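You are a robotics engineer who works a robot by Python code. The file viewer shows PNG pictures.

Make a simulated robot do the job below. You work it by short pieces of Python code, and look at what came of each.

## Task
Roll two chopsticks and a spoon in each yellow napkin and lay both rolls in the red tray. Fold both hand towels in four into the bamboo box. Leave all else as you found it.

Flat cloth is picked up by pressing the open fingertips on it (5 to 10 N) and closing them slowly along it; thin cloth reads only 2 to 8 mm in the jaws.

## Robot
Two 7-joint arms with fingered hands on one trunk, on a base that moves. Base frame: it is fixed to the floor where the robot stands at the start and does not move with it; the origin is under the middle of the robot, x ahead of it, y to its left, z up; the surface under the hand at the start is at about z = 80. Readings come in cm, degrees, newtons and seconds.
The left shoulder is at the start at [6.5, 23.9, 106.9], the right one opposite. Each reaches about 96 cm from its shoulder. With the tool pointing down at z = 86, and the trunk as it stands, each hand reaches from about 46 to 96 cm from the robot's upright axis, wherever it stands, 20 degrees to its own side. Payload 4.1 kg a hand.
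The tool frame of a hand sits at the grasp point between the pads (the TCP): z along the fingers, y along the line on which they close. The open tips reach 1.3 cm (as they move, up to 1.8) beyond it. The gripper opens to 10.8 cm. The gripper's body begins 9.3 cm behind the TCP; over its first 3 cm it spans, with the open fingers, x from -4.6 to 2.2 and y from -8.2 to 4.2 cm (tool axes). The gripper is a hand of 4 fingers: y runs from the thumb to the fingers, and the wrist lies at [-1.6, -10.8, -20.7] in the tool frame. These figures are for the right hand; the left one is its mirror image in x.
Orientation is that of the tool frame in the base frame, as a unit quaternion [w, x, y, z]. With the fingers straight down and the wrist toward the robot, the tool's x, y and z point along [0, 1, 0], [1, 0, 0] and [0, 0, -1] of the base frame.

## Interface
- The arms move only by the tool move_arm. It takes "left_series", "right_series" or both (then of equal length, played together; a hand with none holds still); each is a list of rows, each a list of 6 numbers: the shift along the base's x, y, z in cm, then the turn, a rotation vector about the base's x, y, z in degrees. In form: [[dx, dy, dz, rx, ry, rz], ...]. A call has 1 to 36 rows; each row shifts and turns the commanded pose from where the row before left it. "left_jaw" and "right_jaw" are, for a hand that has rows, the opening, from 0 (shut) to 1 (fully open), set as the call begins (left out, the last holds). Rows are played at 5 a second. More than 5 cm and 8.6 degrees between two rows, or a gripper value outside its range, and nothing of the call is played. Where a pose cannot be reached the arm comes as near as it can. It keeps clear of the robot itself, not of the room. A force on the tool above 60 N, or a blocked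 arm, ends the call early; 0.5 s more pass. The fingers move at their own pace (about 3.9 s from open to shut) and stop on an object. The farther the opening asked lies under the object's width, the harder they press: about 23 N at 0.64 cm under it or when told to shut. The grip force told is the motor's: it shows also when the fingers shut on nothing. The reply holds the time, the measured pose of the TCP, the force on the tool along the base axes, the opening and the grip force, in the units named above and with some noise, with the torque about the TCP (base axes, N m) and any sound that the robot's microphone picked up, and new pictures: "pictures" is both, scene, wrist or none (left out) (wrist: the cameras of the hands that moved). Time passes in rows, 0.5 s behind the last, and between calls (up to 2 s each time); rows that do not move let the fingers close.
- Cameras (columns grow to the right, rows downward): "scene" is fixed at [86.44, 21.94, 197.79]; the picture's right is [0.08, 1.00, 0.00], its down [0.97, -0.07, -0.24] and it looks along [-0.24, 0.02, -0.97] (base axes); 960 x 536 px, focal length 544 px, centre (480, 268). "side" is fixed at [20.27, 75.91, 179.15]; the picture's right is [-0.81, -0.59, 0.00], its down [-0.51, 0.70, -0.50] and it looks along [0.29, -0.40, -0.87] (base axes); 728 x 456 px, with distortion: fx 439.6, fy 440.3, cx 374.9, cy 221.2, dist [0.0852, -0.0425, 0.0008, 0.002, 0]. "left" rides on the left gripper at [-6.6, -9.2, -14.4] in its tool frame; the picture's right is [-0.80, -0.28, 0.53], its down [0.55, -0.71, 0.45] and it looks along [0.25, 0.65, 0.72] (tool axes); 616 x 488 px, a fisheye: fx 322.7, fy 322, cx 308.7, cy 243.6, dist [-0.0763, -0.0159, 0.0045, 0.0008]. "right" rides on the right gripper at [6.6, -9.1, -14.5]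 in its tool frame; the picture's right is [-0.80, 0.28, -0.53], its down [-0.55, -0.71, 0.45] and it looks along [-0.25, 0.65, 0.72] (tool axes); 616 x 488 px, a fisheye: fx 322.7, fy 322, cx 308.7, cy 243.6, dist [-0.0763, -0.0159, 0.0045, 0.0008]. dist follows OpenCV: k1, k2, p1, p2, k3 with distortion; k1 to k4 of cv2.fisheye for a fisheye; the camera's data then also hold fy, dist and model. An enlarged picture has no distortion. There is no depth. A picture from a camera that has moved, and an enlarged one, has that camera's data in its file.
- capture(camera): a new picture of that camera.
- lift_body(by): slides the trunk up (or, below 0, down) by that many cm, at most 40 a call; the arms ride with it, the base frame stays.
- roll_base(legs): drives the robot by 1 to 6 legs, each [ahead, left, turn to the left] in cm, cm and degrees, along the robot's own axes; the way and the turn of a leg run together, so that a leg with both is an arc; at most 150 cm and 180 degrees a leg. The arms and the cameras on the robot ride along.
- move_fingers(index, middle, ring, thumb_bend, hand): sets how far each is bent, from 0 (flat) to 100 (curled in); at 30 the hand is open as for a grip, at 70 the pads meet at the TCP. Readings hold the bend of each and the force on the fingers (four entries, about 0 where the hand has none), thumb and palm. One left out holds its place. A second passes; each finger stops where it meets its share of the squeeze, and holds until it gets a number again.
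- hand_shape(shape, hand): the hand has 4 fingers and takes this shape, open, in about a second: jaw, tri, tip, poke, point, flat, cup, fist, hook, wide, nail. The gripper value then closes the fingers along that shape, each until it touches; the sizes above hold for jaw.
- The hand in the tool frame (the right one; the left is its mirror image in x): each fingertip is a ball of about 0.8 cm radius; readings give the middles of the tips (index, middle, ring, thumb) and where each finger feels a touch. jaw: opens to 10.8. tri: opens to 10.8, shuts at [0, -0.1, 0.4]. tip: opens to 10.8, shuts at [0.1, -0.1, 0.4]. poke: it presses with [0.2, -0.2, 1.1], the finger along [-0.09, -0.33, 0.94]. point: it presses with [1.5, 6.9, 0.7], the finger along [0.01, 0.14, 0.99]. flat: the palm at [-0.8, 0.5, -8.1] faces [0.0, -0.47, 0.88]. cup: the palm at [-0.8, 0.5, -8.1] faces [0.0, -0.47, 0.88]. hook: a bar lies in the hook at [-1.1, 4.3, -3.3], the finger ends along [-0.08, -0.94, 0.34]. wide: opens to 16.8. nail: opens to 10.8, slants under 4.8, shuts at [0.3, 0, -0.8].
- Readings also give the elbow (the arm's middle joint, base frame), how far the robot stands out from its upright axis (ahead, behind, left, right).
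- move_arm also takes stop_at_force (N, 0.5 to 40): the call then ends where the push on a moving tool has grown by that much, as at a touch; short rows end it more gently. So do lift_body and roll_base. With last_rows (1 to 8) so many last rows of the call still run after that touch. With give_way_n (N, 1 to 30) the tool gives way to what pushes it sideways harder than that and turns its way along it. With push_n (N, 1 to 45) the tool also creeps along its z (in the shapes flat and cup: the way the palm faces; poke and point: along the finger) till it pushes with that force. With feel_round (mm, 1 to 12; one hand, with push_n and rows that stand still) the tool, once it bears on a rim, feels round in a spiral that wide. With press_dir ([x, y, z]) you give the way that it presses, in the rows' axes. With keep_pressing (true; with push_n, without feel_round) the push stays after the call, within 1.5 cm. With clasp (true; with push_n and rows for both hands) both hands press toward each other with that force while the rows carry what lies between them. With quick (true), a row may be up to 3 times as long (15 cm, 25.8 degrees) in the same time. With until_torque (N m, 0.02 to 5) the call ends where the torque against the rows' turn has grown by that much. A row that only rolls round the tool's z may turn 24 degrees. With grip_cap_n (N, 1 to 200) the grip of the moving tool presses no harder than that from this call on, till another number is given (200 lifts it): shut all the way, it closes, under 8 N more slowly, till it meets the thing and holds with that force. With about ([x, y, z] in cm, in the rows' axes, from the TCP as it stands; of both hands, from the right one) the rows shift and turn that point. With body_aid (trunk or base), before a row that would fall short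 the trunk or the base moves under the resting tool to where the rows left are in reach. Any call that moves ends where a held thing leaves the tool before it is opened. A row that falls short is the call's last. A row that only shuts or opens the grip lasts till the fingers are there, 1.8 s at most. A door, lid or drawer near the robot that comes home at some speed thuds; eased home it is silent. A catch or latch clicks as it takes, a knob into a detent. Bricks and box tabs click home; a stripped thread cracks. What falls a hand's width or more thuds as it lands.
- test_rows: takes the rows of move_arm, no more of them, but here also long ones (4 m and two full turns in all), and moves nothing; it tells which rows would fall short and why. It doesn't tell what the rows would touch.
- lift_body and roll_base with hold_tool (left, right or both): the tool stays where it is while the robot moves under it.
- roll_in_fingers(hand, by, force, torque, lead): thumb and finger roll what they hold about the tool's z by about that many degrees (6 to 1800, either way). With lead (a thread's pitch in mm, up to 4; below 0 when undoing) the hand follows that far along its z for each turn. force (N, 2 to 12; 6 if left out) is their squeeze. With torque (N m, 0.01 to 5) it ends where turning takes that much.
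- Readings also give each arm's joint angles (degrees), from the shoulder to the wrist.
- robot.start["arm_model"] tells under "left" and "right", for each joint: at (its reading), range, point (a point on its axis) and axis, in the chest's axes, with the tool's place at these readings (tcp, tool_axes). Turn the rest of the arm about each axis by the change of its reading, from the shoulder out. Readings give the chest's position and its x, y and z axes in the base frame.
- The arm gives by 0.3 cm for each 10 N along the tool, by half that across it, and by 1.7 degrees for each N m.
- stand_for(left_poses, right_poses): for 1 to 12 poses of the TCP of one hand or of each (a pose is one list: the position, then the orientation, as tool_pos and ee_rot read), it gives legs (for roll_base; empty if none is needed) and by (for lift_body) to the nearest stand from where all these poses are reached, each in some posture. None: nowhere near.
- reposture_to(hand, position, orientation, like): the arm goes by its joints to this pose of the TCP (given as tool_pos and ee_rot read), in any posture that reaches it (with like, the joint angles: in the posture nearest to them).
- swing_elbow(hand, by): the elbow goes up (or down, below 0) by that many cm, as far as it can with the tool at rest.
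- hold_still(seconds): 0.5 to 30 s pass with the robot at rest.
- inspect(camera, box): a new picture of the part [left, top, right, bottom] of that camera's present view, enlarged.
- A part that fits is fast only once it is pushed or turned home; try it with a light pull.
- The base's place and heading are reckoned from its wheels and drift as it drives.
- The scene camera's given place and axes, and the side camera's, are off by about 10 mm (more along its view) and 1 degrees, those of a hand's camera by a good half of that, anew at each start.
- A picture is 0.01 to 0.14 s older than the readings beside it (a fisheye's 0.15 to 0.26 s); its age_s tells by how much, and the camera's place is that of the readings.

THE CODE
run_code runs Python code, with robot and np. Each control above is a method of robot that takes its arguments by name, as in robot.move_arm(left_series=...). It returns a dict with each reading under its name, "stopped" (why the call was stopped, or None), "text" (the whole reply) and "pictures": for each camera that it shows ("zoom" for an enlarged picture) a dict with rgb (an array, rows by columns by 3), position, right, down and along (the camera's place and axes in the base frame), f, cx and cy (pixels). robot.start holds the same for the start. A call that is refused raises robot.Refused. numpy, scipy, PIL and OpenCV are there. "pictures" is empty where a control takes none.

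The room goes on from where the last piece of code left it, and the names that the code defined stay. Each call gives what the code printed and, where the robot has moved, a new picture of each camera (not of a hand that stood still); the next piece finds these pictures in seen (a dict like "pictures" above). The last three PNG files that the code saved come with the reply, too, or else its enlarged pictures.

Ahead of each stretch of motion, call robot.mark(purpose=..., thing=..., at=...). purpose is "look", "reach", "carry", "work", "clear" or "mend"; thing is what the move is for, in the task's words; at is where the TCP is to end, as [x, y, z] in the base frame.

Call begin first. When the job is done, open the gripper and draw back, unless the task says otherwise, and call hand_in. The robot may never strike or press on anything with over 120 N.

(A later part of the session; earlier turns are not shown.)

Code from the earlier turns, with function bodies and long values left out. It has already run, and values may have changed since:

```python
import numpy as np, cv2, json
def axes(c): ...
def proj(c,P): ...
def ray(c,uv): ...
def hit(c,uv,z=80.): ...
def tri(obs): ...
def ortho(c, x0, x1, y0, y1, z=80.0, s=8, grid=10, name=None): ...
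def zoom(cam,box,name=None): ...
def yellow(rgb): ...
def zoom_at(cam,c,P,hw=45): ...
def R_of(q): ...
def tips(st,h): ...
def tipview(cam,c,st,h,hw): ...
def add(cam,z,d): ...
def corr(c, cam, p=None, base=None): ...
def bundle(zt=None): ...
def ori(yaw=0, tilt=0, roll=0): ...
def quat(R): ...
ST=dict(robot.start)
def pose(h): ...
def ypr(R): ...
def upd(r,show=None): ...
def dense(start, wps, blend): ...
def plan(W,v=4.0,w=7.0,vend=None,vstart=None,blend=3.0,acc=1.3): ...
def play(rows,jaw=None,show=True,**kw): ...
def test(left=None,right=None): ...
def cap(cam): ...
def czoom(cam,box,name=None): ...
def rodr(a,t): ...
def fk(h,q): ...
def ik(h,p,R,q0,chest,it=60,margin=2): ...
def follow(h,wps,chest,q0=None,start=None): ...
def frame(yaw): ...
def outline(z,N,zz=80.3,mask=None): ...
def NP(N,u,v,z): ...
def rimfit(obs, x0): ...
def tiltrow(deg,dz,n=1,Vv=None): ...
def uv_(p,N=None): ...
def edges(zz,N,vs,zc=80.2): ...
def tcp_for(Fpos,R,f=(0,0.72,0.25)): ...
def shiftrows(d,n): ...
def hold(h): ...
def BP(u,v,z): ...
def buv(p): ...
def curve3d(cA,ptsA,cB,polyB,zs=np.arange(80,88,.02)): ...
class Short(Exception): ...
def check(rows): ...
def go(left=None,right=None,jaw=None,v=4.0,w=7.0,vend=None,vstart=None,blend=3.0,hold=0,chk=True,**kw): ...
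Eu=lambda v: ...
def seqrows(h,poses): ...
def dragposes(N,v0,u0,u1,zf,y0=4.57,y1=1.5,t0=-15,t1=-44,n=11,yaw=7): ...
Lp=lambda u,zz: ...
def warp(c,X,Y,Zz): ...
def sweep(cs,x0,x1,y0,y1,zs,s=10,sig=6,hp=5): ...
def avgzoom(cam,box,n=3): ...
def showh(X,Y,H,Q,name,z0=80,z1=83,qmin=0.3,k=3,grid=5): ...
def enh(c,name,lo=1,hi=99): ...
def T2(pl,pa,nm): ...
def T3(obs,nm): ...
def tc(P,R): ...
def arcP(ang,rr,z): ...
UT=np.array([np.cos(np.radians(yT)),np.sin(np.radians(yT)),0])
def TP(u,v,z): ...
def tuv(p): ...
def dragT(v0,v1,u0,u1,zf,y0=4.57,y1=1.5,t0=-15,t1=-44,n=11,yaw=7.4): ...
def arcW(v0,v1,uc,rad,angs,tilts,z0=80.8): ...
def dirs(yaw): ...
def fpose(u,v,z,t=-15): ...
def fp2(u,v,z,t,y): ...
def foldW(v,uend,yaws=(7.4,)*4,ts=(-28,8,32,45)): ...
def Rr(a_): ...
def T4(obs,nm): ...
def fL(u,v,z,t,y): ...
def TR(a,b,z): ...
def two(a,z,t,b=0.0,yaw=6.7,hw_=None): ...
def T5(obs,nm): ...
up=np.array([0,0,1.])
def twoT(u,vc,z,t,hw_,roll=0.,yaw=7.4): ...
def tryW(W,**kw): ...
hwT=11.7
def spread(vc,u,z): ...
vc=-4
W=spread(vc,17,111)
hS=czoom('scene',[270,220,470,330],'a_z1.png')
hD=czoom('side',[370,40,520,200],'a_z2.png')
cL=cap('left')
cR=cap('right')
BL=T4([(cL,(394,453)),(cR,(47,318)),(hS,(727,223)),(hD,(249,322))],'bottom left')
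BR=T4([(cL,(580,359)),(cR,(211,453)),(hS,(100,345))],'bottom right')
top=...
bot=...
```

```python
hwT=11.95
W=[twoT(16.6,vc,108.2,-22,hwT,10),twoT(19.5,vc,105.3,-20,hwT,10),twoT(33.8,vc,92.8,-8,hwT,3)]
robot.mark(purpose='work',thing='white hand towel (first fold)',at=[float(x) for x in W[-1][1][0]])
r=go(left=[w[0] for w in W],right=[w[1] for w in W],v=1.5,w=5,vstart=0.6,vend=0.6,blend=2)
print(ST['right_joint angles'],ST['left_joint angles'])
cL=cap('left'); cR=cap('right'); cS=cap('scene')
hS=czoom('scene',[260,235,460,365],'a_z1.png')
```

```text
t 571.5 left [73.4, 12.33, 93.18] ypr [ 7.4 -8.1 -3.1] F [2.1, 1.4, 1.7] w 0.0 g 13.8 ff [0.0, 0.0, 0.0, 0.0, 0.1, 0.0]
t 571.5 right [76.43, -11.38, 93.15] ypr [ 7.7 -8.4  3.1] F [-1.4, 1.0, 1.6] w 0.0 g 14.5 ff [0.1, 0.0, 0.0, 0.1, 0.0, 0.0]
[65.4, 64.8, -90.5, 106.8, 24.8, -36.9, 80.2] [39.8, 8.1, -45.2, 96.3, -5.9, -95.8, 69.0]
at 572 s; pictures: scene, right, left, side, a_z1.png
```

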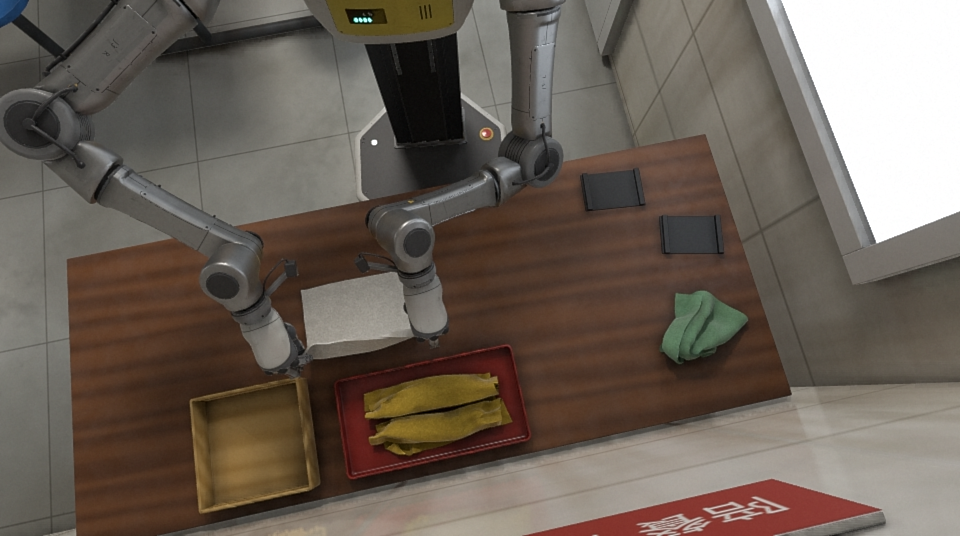

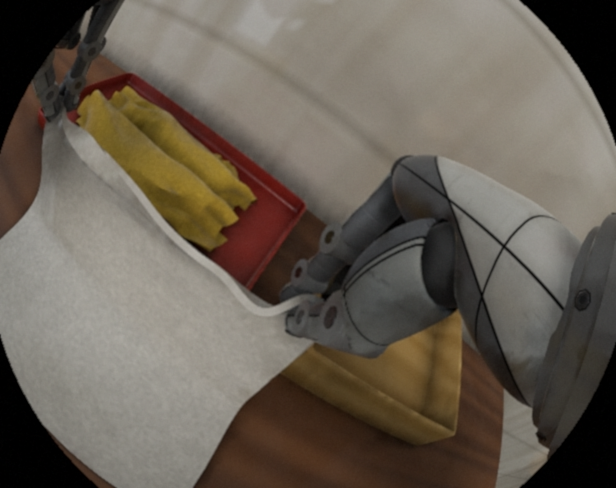

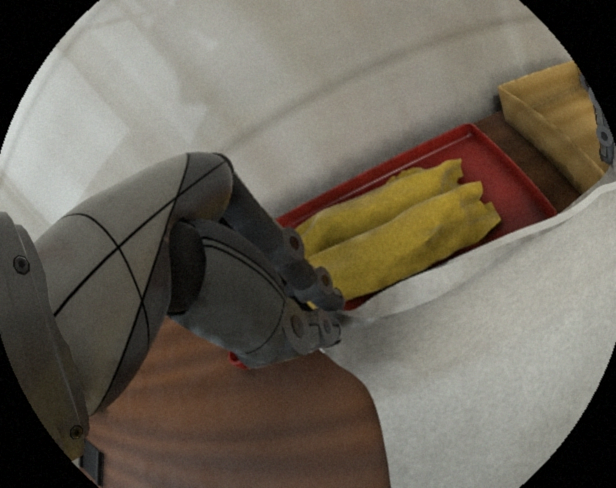

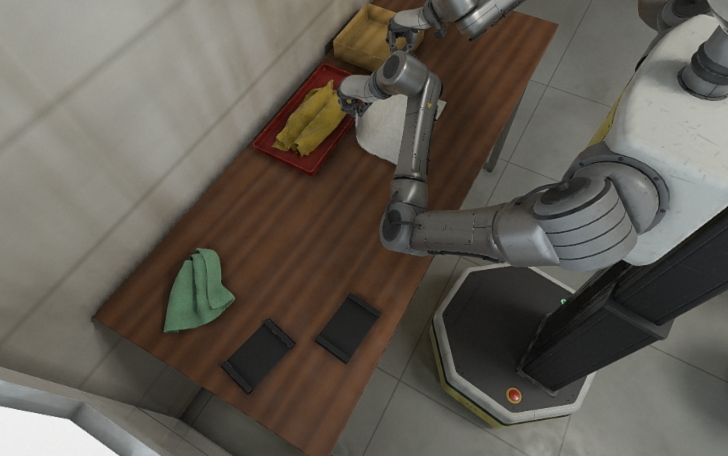

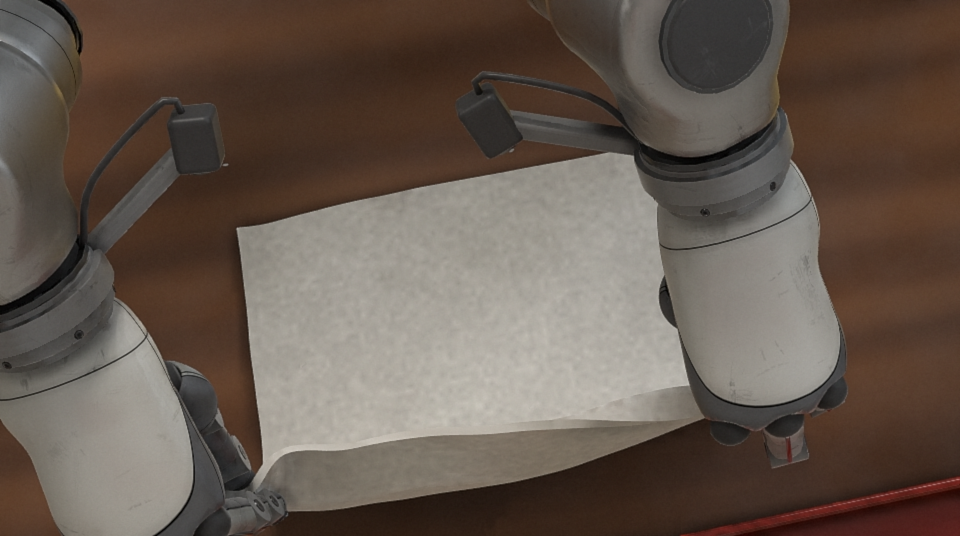

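```python
for p in [(238,228),(270,222),(330,206),(420,188),(500,174),(610,153),(248,320),(260,440)]: print(p,tuv(hit(hS,p,80.45))[0])
print('left side',[tuv(hit(cL,p,80.45))[0] for p in [(390,485),(386,450),(380,415)]])
print('right side',[tuv(hit(cR,p,80.45))[0] for p in [(195,485),(215,450),(235,418),(50,437),(110,487)]])
zL=czoom('left',[260,250,400,390],'a_z2.png'); zR=czoom('right',[220,250,360,390],'a_z3.png')
```

```text
(238, 228) [ 17.71 -17.93]
(270, 222) [ 17.74 -16.21]
(330, 206) [ 17.54 -12.94]
(420, 188) [17.56 -8.08]
(500, 174) [17.68 -3.76]
(610, 153) [17.76  2.22]
(248, 320) [ 22.75 -18.07]
(260, 440) [ 29.16 -18.28]
left side [array([23.1 ,  9.47]), array([26.66,  9.29]), array([30.12,  9.23])]
right side [array([ 22.19, -18.21]), array([ 26.28, -18.24]), array([ 30.01, -18.43]), array([17.02, -6.75]), array([ 17.11, -12.65])]
at 572 s; pictures: a_z2.png, a_z3.png
```

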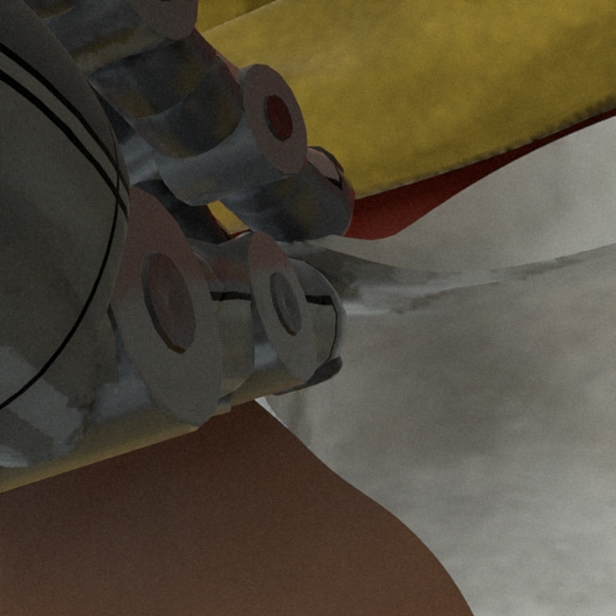

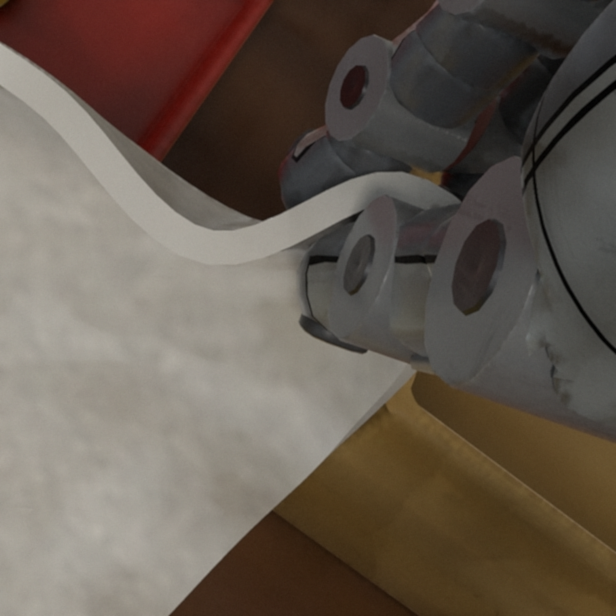

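```python
W=[twoT(27.5,vc,91.6,-22,hwT,0),twoT(22.0,vc,87.2,-38,hwT,0),twoT(19.2,vc,83.2,-45,hwT,0)]
r=go(left=[w[0] for w in W],right=[w[1] for w in W],v=1.5,w=5,vstart=0.6,vend=0.4,blend=3)
print(ST['right_joint angles'],ST['left_joint angles'])
cL=cap('left'); cR=cap('right'); cS=cap('scene')
hS=czoom('scene',[260,235,460,365],'a_z1.png')
hD=czoom('side',[360,70,470,180],'a_z2.png')
```

```text
t 575.9 left [58.39, 10.39, 83.78] ypr [  7.6 -44.8  -0. ] F [0.1, -0.3, 2.9] w 0.0 g 14.4 ff [0.0, 0.0, 0.0, 0.1, 0.1, 0.0]
t 575.9 right [61.55, -13.36, 83.82] ypr [  7.5 -44.5  -0.3] F [-1.4, -1.1, -0.9] w 0.0 g 14.3 ff [0.0, 0.1, 0.0, 0.1, 0.0, 0.0]
[18.7, 61.8, -71.4, 104.8, -67.8, -49.5, 123.4] [20.9, 12.4, -76.9, 92.4, -58.9, -91.4, 101.3]
at 576 s; pictures: scene, right, left, side, a_z1.png, a_z2.png
```

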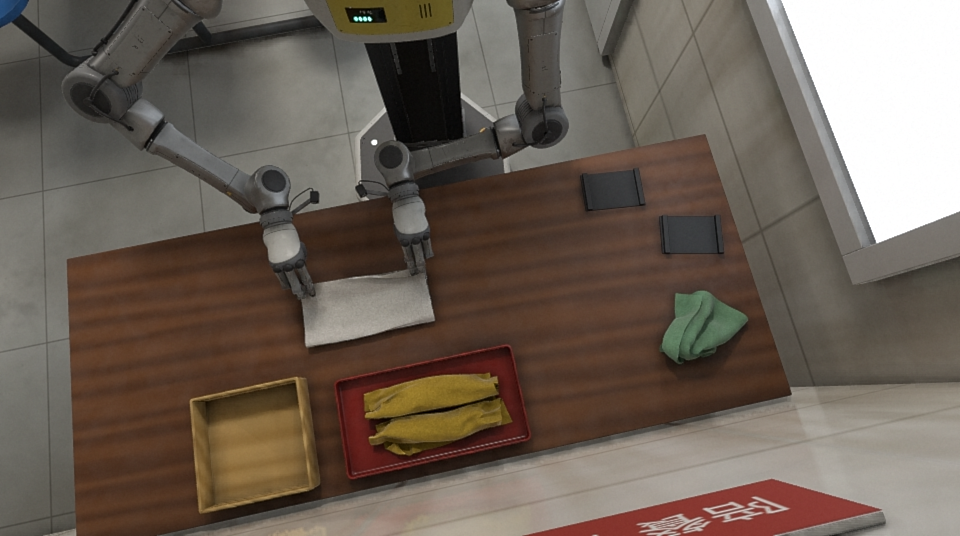

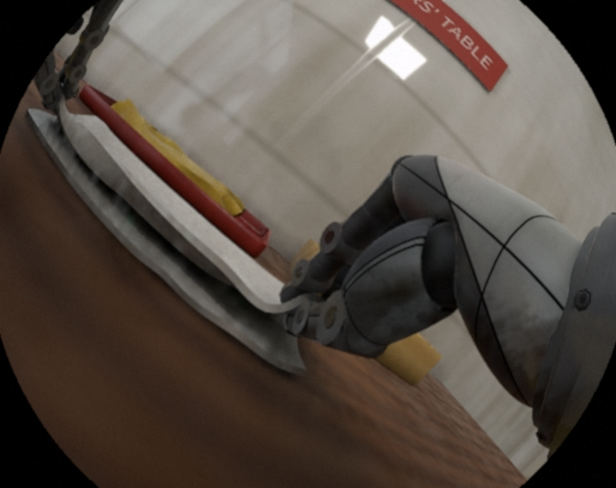

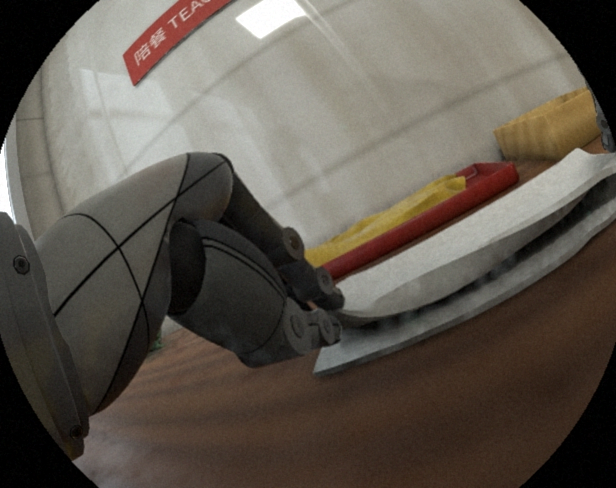

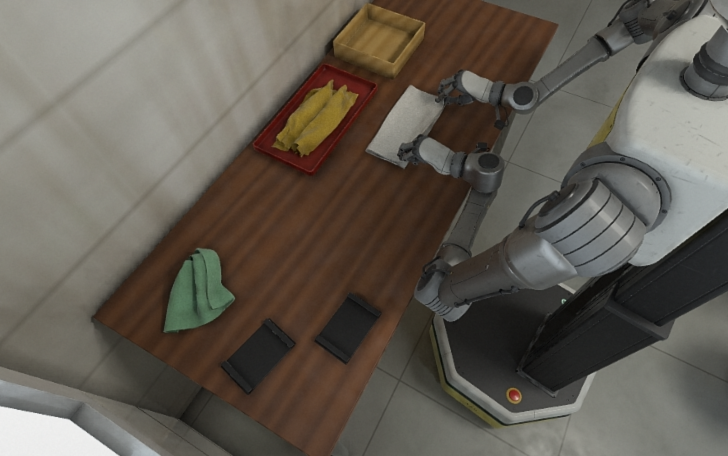

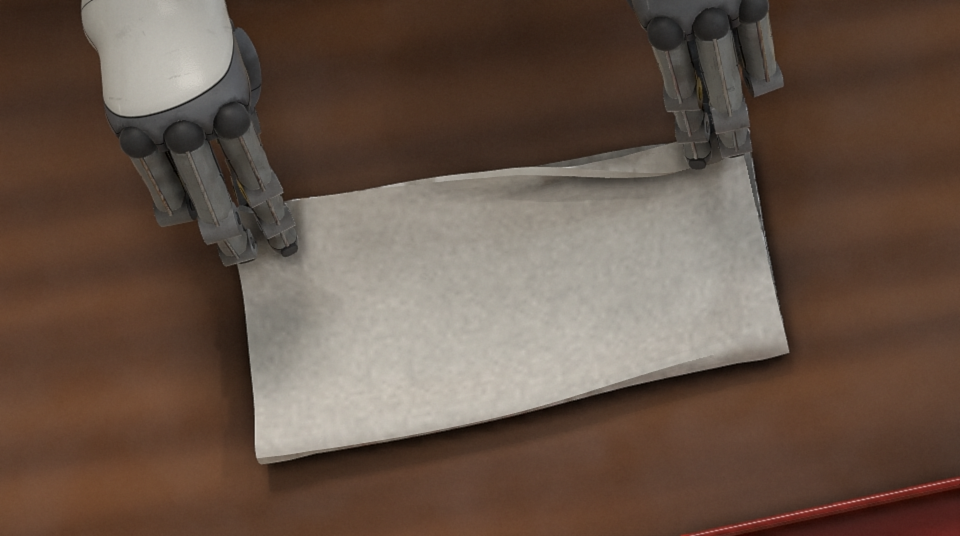

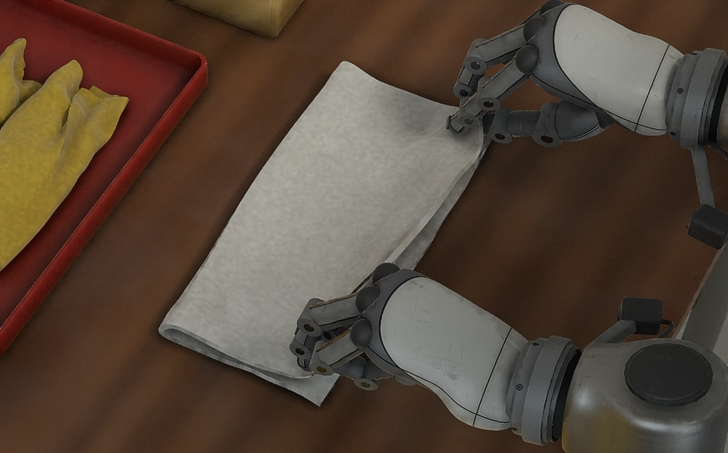

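```python
pl,Rl_=pose('left'); pr,Rr_=pose('right')
robot.mark(purpose='clear',thing='white hand towel (first fold)',at=[float(x) for x in pr-UT*6+up*4])
r=go(left=[(pl-UT*0.6-up*0.3,Rl_)],right=[(pr-UT*0.1-up*0.3,Rr_)],v=0.4,show=False)
pl,Rl_=pose('left'); pr,Rr_=pose('right')
wl=[(pl-UT*3.5+up*0.3,Rl_),(pl-UT*6+up*4,ori(7.4,-35))]; wr=[(pr-UT*3.5+up*0.3,Rr_),(pr-UT*6+up*4,ori(7.4,-35))]
rows=plan({'left':wl,'right':wr},v=1.5,vstart=0.4,vend=1.0,blend=1.5)
for h in rows: rows[h]=[[0.]*6]*4+rows[h]
r=play(rows,jaw=0.2)
hS=czoom('scene',[260,235,460,365],'a_z1.png')
hD=czoom('side',[360,70,470,180],'a_z2.png')
```

```text
t 580.2 left [51.85, 9.58, 87.46] ypr [  7.2 -34.9   0.1] F [-0.7, -1.1, 2.6] w 2.2 g 0.0 ff [0.1, 0.1, 0.0, 0.1, 0.1, 0.0]
t 580.2 right [55.49, -14.06, 87.52] ypr [  7.  -35.1   0.4] F [-3.8, 0.3, 1.3] w 2.09 g 0.1 ff [0.1, 0.0, 0.0, 0.1, 0.0, 0.1]
at 580 s; pictures: scene, right, left, side, a_z1.png, a_z2.png
```

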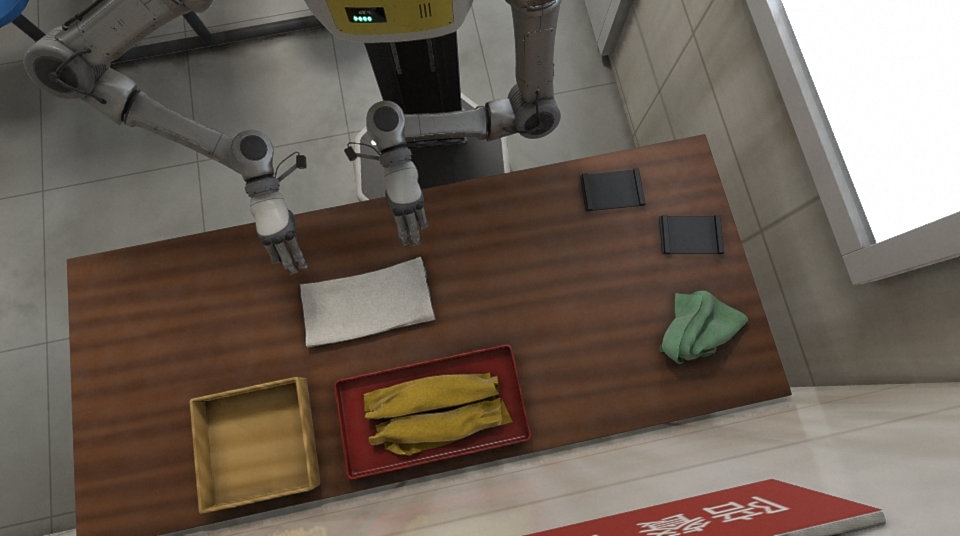

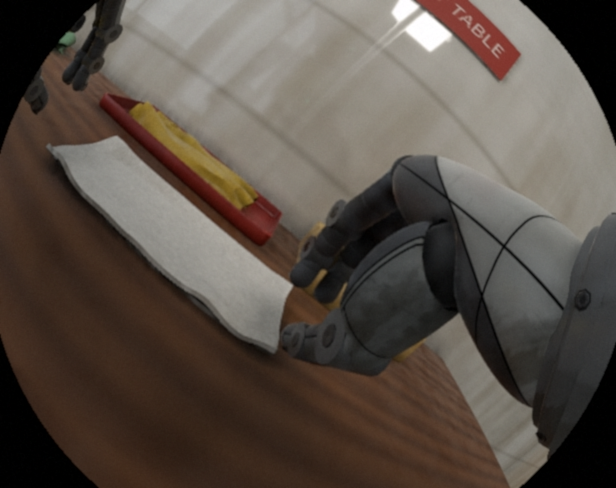

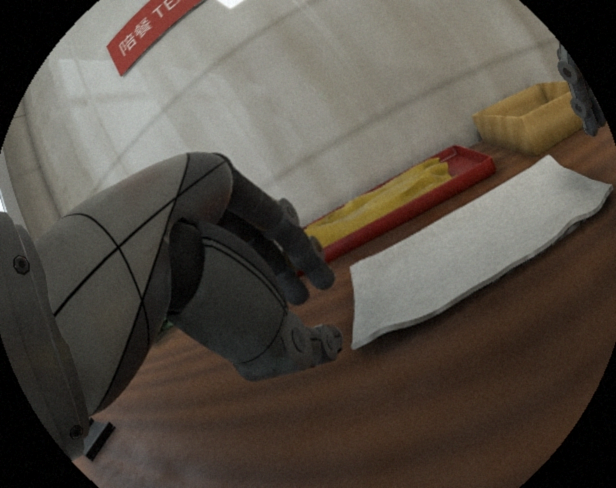

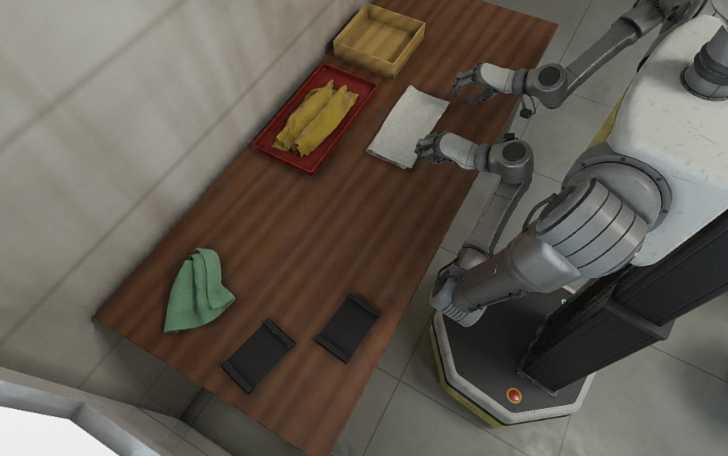

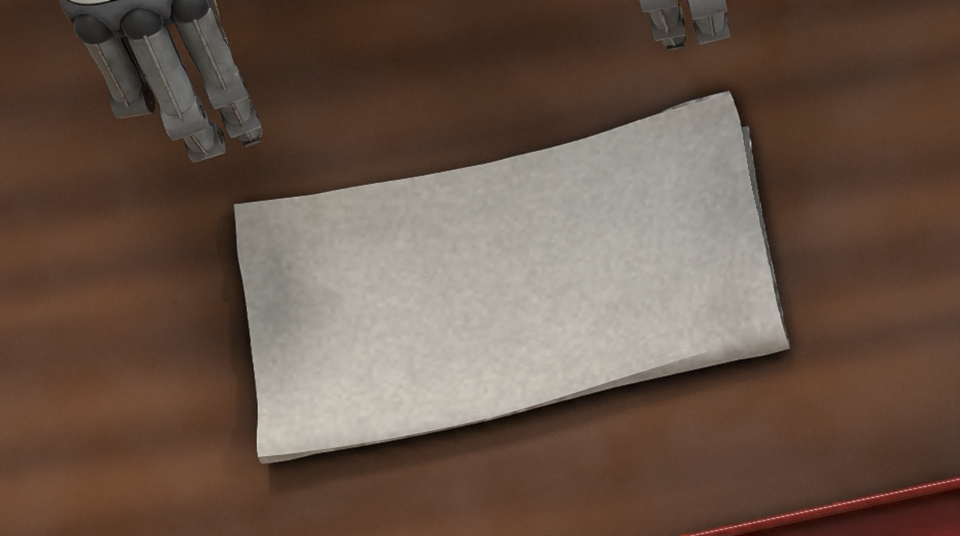

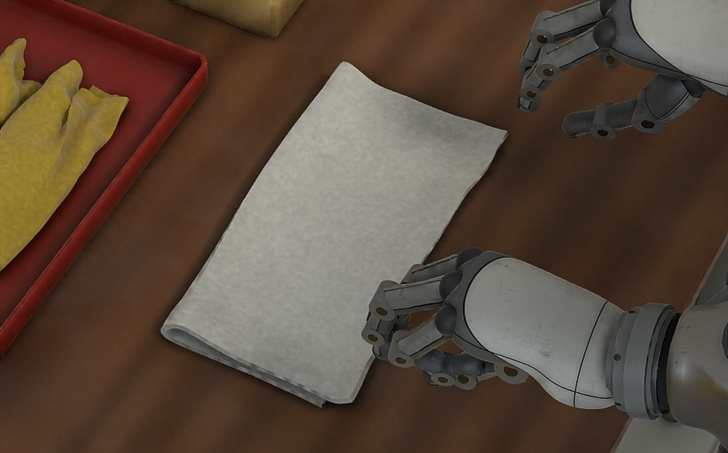

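```python
cL=cap('left'); cR=cap('right')
T4([(cL,(353,349)),(cR,(48,147))],'near left top (hands)'); T4([(hS,(731,93)),(hD,(352,403))],'near left top (fixed)')
T4([(cL,(611,187)),(cR,(276,350))],'near right top (hands)'); T4([(hS,(235,205)),(hD,(507,131))],'near right top (fixed)')
T4([(cL,(350,267)),(cR,(117,137))],'far left (hands)'); T4([(hS,(789,348)),(hD,(161,330))],'far left (fixed)')
T4([(cL,(548,156)),(cR,(293,286))],'far right (hands)'); T4([(hS,(258,460)),(hD,(345,62))],'far right (fixed)')
print(tuv(hit(hS,(490,163),80.9)),tuv(hit(hS,(530,410),81.2)))
chest=np.array(ST['chest position'])
follow('right',[(TP(23.6,-4.4,86),ori(97.4,0)),(TP(23.6,-4.4,81.6),ori(97.4,0)),(TP(23.6,-4.4,102),ori(97.4,0)),(np.array([82,-15,104.]),ori(40,-10)),(np.array([98,-22,96.]),ori(7,-25)),(np.array([87,-23.5,83.]),ori(7,-5))],chest)
```

```text
near left top (hands) uv [15.67  8.81] z 81.56 [0.02, 0.02]
near left top (fixed) uv [16.03  9.21] z 81.34 [0.07, 0.07]
near right top (hands) uv [ 16.79 -17.55] z 81.62 [0.01, 0.01]
near right top (fixed) uv [ 16.78 -17.53] z 81.91 [0.05, 0.05]
far left (hands) uv [28.16  9.29] z 82.37 [0.09, 0.09]
far left (fixed) uv [30.2   9.68] z 81.08 [0.04, 0.04]
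far right (hands) uv [ 29.92 -18.03] z 81.92 [0.0, 0.0]
far right (fixed) uv [ 30.27 -18.23] z 81.82 [0.15, 0.15]
[[17.09 -4.11]] [[30.65 -4.1 ]]
   right [64.44990865 -1.32796059 86.        ] [97.4  0.   0. ] err 0.0 [  73.   49. -103.   77.  -38.   46.   85.] elbow [ 48. -32. 122.]
   right [64.44990865 -1.32796059 81.6       ] [97.4  0.   0. ] err 0.0 [  69.   46. -103.   73.  -38.   45.   81.] elbow [ 48. -31. 119.]
   right [ 64.44990865  -1.32796059 102.        ] [97.4  0.   0. ] err 0.0 [  87.   58. -102.   87.  -37.   54.   95.] elbow [ 46. -34. 132.]
   right [ 82. -15. 104.] [ 40. -10.   0.] err 0.0 [  83.   65. -103.   72.  -27.   29.  118.] elbow [ 43. -38. 132.]
   right [ 98. -22.  96.] [  7. -25.   0.] err 0.0 [ 67.  45. -90.  40. -17.   7. 114.] elbow [ 48. -31. 118.]
   right [ 87.  -23.5  83. ] [ 7. -5.  0.] err 0.0 [  70.   49. -116.   51.  -16.    9.  131.] elbow [ 47. -33. 120.]
at 580 s; pictures: none, as the robot has not moved
```

```python
Rq=ori(97.4,0)
wr=[(TP(17,-12,89.5),ori(55,-12)),(TP(23.6,-4.3,84.5),Rq)]
wl=[(np.array([52,40,93.]),ori(12,-25)),(np.array([61.5,67,91.]),ori(15,-25))]
robot.mark(purpose='reach',thing='white hand towel (its middle, for the second fold)',at=[float(x) for x in TP(23.6,-4.3,81.6)])
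r=go(left=wl,right=wr,jaw={'left':0.35,'right':0.62},v=4,w=7.5,blend=5)
print(ST['right_joint angles'],ST['left_joint angles'],ST['left_elbow'])
cR=cap('right')
print([tuv(hit(cR,p,81.0))[0] for p in []])
```

```text
t 584.9 left [61.5, 67.02, 91.01] ypr [ 15.1 -25.2  -0.4] F [1.9, -1.8, 3.4] w 3.65 g 0.0 ff [0.0, 0.1, 0.0, 0.0, 0.1, 0.0]
t 584.9 right [64.45, -1.22, 84.43] ypr [97.5  0.  -0.2] F [-1.4, -2.5, 2.7] w 6.93 g 0.0 ff [0.1, 0.1, 0.0, 0.0, 0.1, 0.0]
[71.3, 49.2, -102.6, 77.1, -38.6, 44.8, 83.7] [-9.2, 74.7, -24.4, 110.7, -12.7, -41.3, 99.6] [12.2, 72.4, 114.4]
[]
at 585 s; pictures: scene, right, left, side
```

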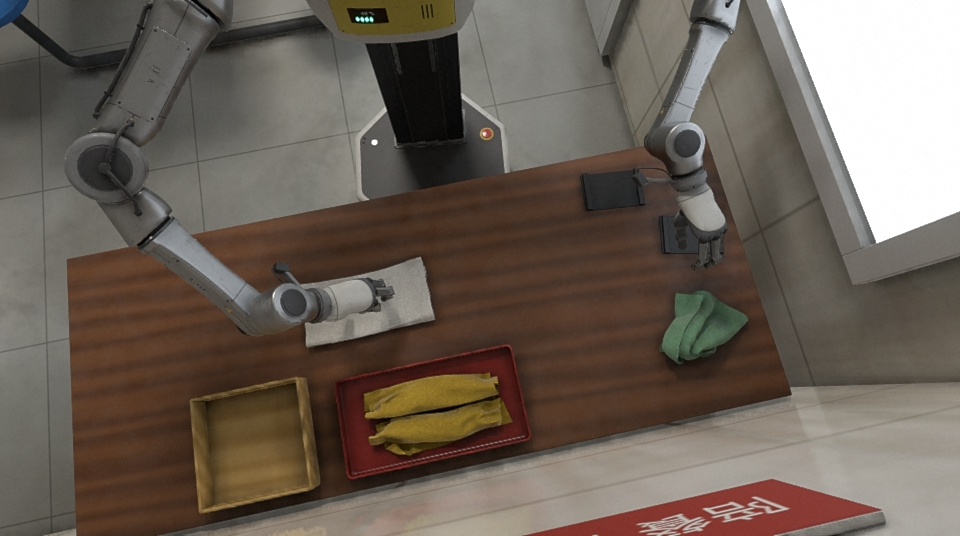

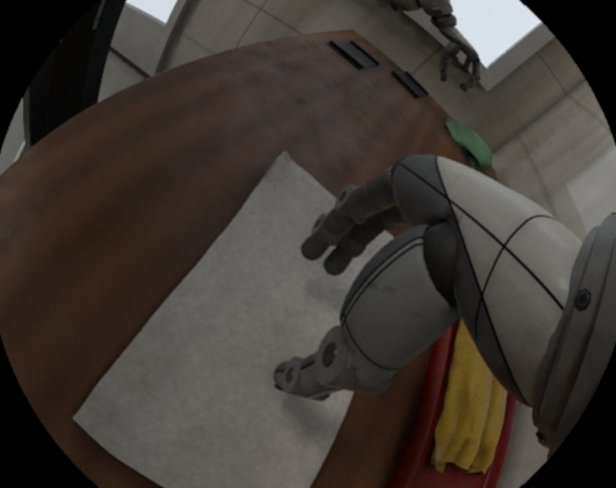

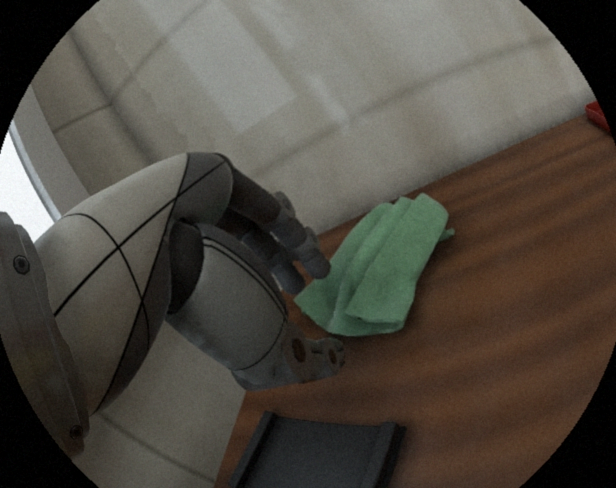

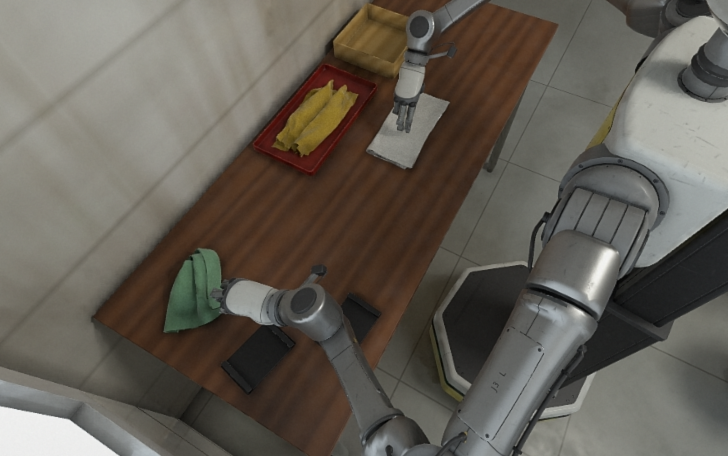

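```python
cS=cap('scene'); print('left wall at floor',hit(cS,(610,62),0),hit(cS,(634,145),0))
robot.mark(purpose='work',thing='white hand towel (second fold)',at=[float(x) for x in TP(23.6,-4.3,81.6)])
r=go(right=[(TP(23.6,-4.3,81.75),Rq)],v=1.0,vend=0.4)
r=play({'right':[[0.]*6]*4},push_n=9)
print(tips(ST,'right').round(2))
r=play({'right':[[0.]*6]*15},jaw=0.0,push_n=9,grip_cap_n=16)
print(tips(ST,'right').round(2))
hS=czoom('scene',[260,235,460,365],'a_z1.png')
hD=czoom('side',[360,70,470,180],'a_z2.png')
```

```text
left wall at floor [[-43.32  85.63   0.  ]] [[-5.74 90.11  0.  ]]
t 586.0 right [64.45, -1.26, 81.9] ypr [97.5 -0.1  0.3] F [0.9, 0.6, 4.5] w 6.87 g 8.1 ff [0.1, 0.0, 0.1, 0.1, 0.0, 0.1]
t 587.6 right [64.43, -1.17, 81.74] ypr [97.4 -0.2  0.3] F [0.1, -0.1, 9.7] w 4.9 g 0.2 ff [0.0, 0.0, 0.1, 0.1, 0.0, 0.0]
[[62.7   1.68 81.34]
 [64.48  2.04 81.43]
 [67.24 -1.22 87.84]
 [65.6  -4.14 81.43]]
t 591.3 right [64.44, -1.19, 81.9] ypr [97.4 -0.1  0.3] F [-1.0, 0.2, 8.8] w 1.16 g 16.3 ff [0.0, 0.1, 0.0, 0.0, 0.1, 0.1]
[[63.35 -0.35 81.62]
 [65.08  0.09 81.58]
 [67.19 -1.01 89.02]
 [64.62 -2.1  81.82]]
at 591 s; pictures: scene, right, side, a_z1.png, a_z2.png
```

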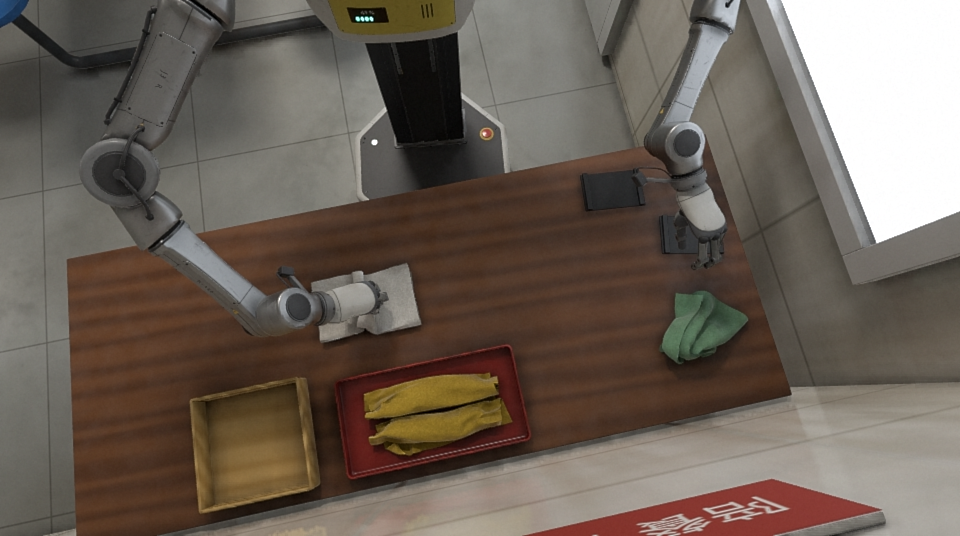

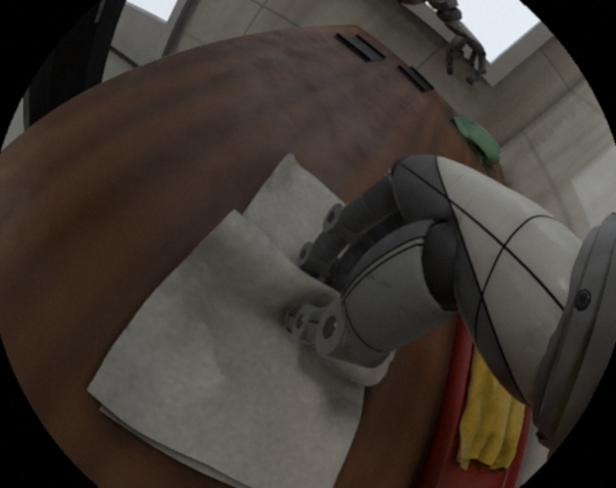

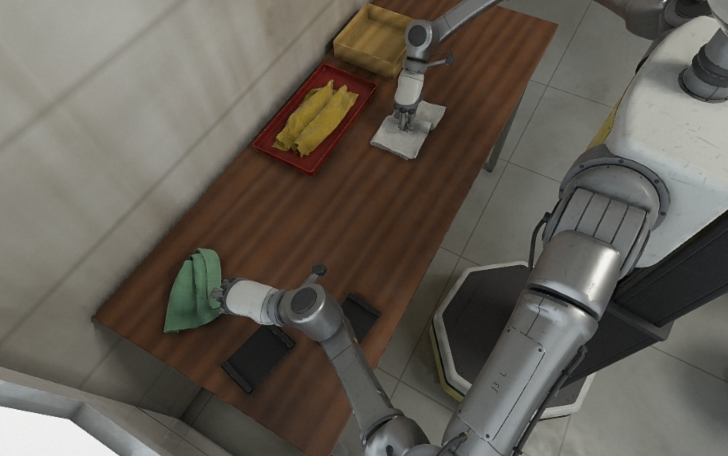

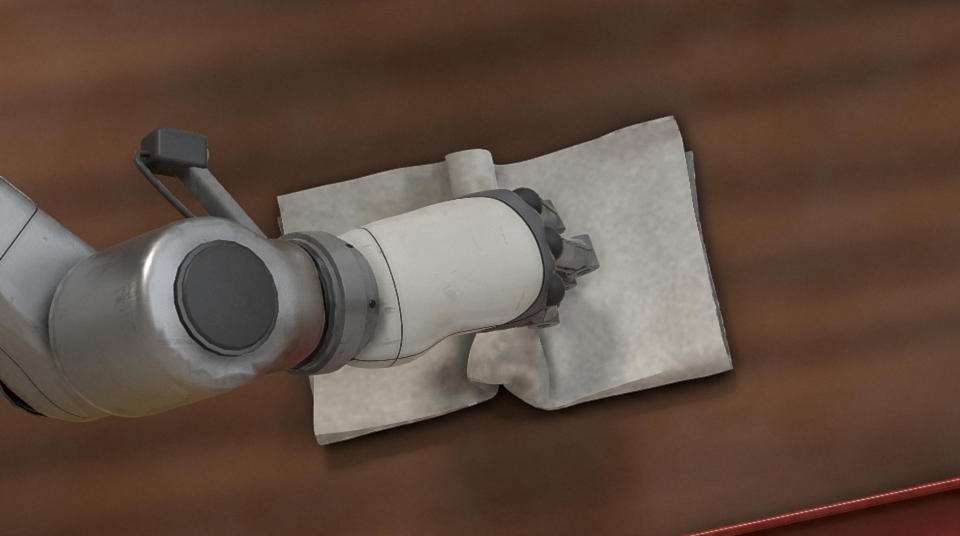

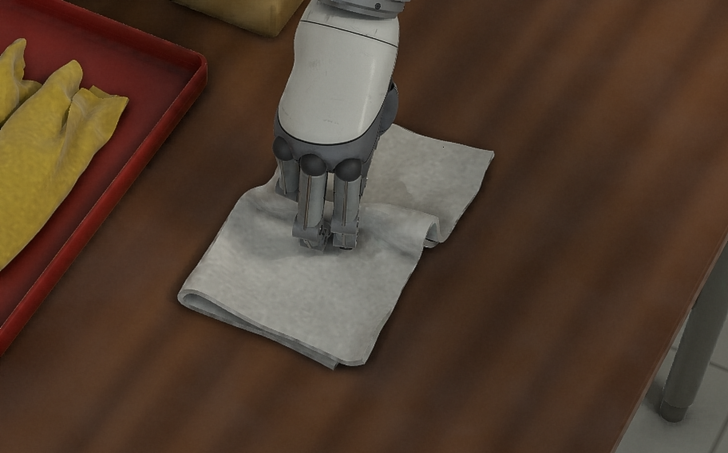

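```python
robot.mark(purpose='work',thing='white hand towel (second fold)',at=[float(x) for x in TP(23.6,-4.3,98)])
r=go(right=[(TP(23.6,-4.3,98.0),Rq)],v=1.5,vstart=0.3,vend=0.6)
hS=czoom('scene',[260,215,460,345],'a_z1.png')
hD=czoom('side',[360,50,470,160],'a_z2.png')
hL=czoom('left',[480,160,616,330],'a_z3.png')
```

```text
t 594.2 right [64.46, -1.25, 97.78] ypr [97.4  0.1 -0.2] F [-0.2, -1.0, -0.3] w 0.64 g 16.7 ff [0.0, 0.1, 0.0, 0.0, 0.0, 0.0]
at 597 s; pictures: scene, right, side, a_z1.png, a_z2.png, a_z3.png
```

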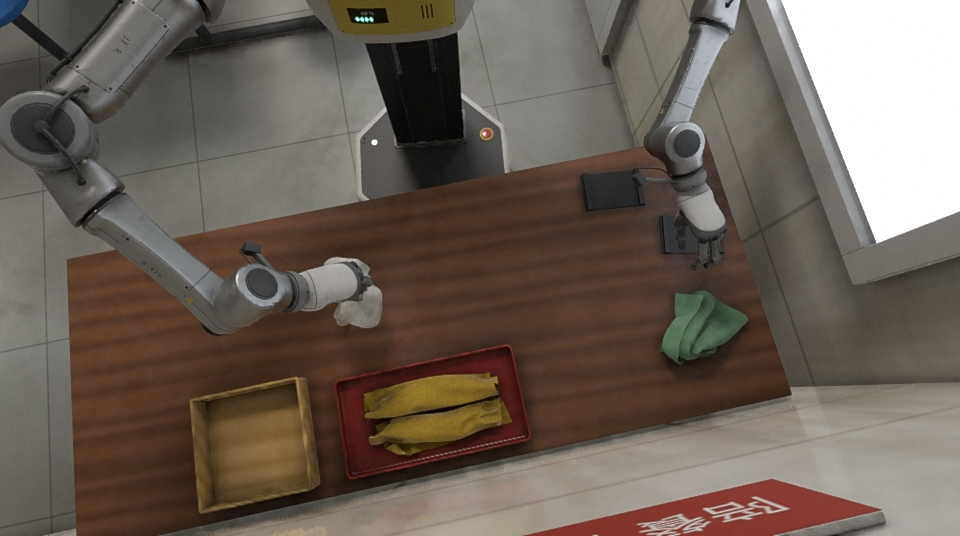

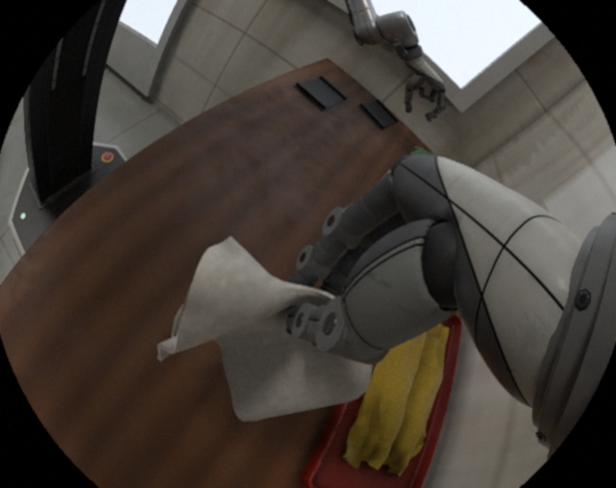

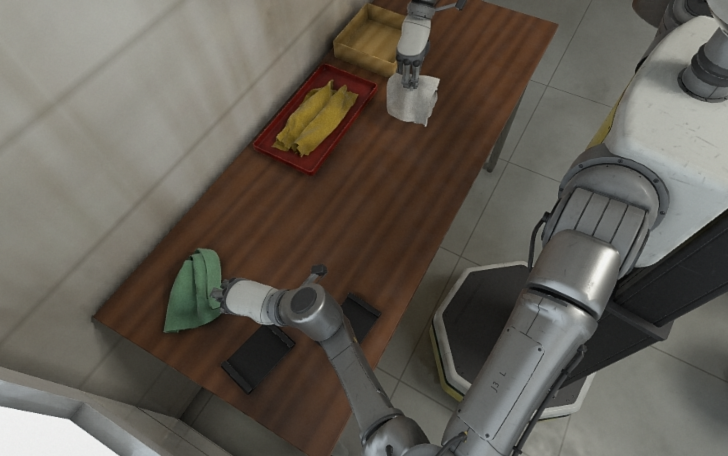

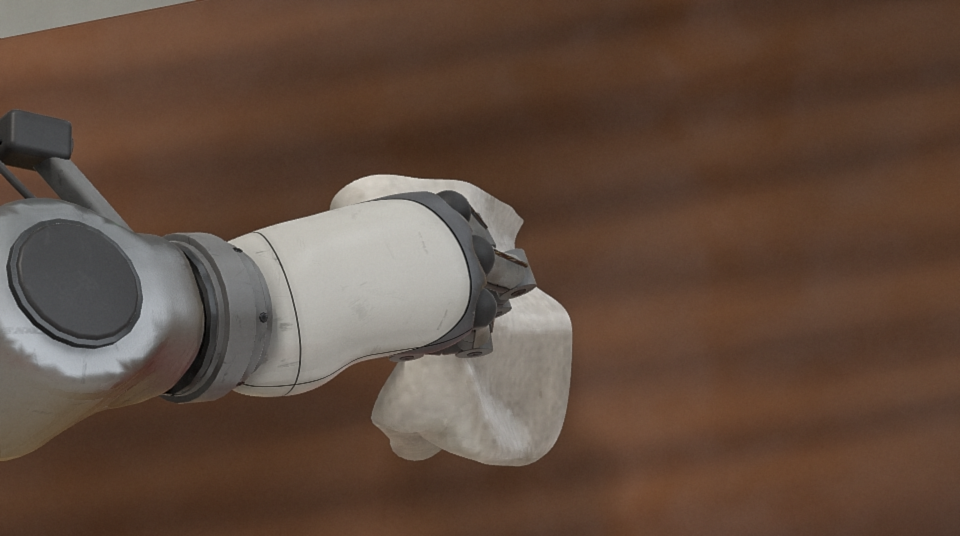

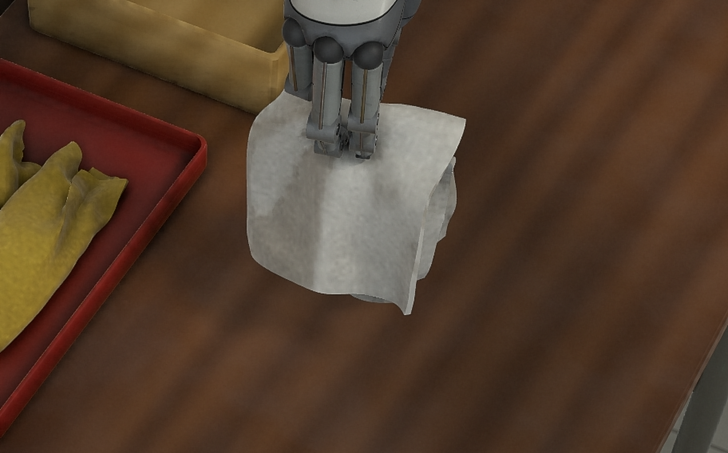

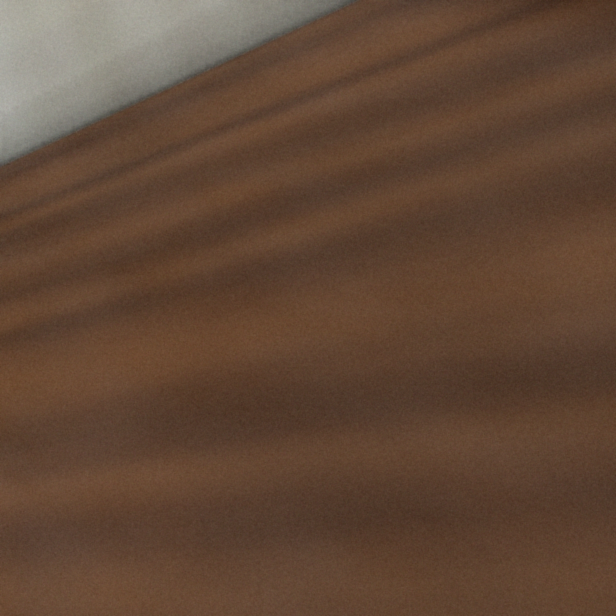

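```python
hR=czoom('right',[140,220,360,440],'a_z1.png')
hR2=czoom('right',[140,280,240,380],'a_z2.png')
hD=czoom('side',[380,65,450,135],'a_z3.png')
```

```text
at 597 s; pictures: a_z1.png, a_z2.png, a_z3.png
```

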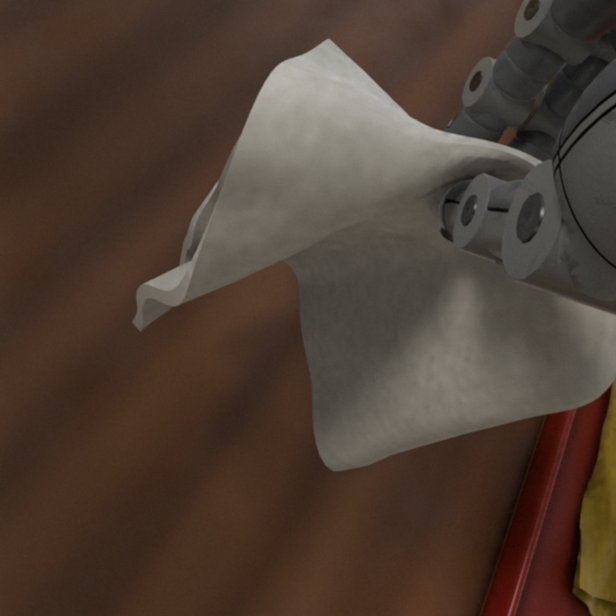

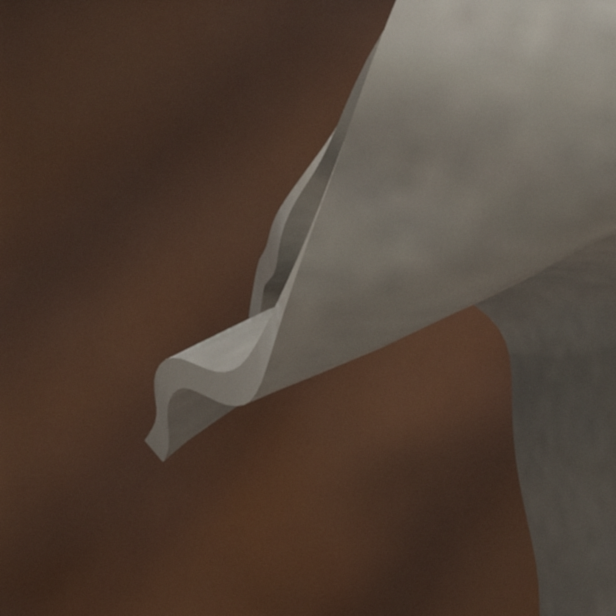

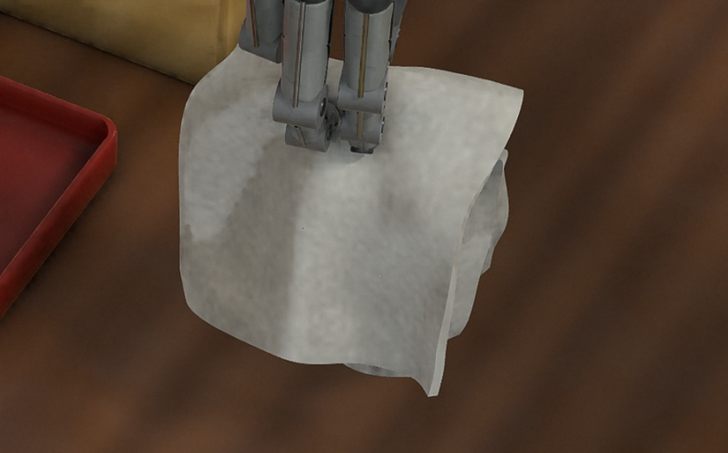

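```python
T4([(hR,(139,328)),(hD,(452,337))],'near right?')
T4([(hR,(329,40)),(hD,(521,92))],'near ridge end')
T4([(hS,(524,222)),(hD,(433,395))],'near left')
T4([(hS,(375,420)),(hR,(330,468))],'far right')
print(tuv(hold('right')),hold('right')[2])
bS=czoom('scene',[175,365,335,525],'a_z1.png')
bD=czoom('side',[325,0,435,85],'a_z2.png')
```

```text
near right? uv [19.35 -9.23] z 81.92 [0.38, 0.38]
near ridge end uv [17.46 -5.68] z 99.97 [0.29, 0.29]
near left uv [17.67 -1.33] z 86.77 [0.19, 0.19]
far right uv [ 26.64 -10.21] z 87.47 [0.3, 0.3]
[[23.67 -4.72]] 97.38100328766576
at 597 s; pictures: a_z1.png, a_z2.png
```

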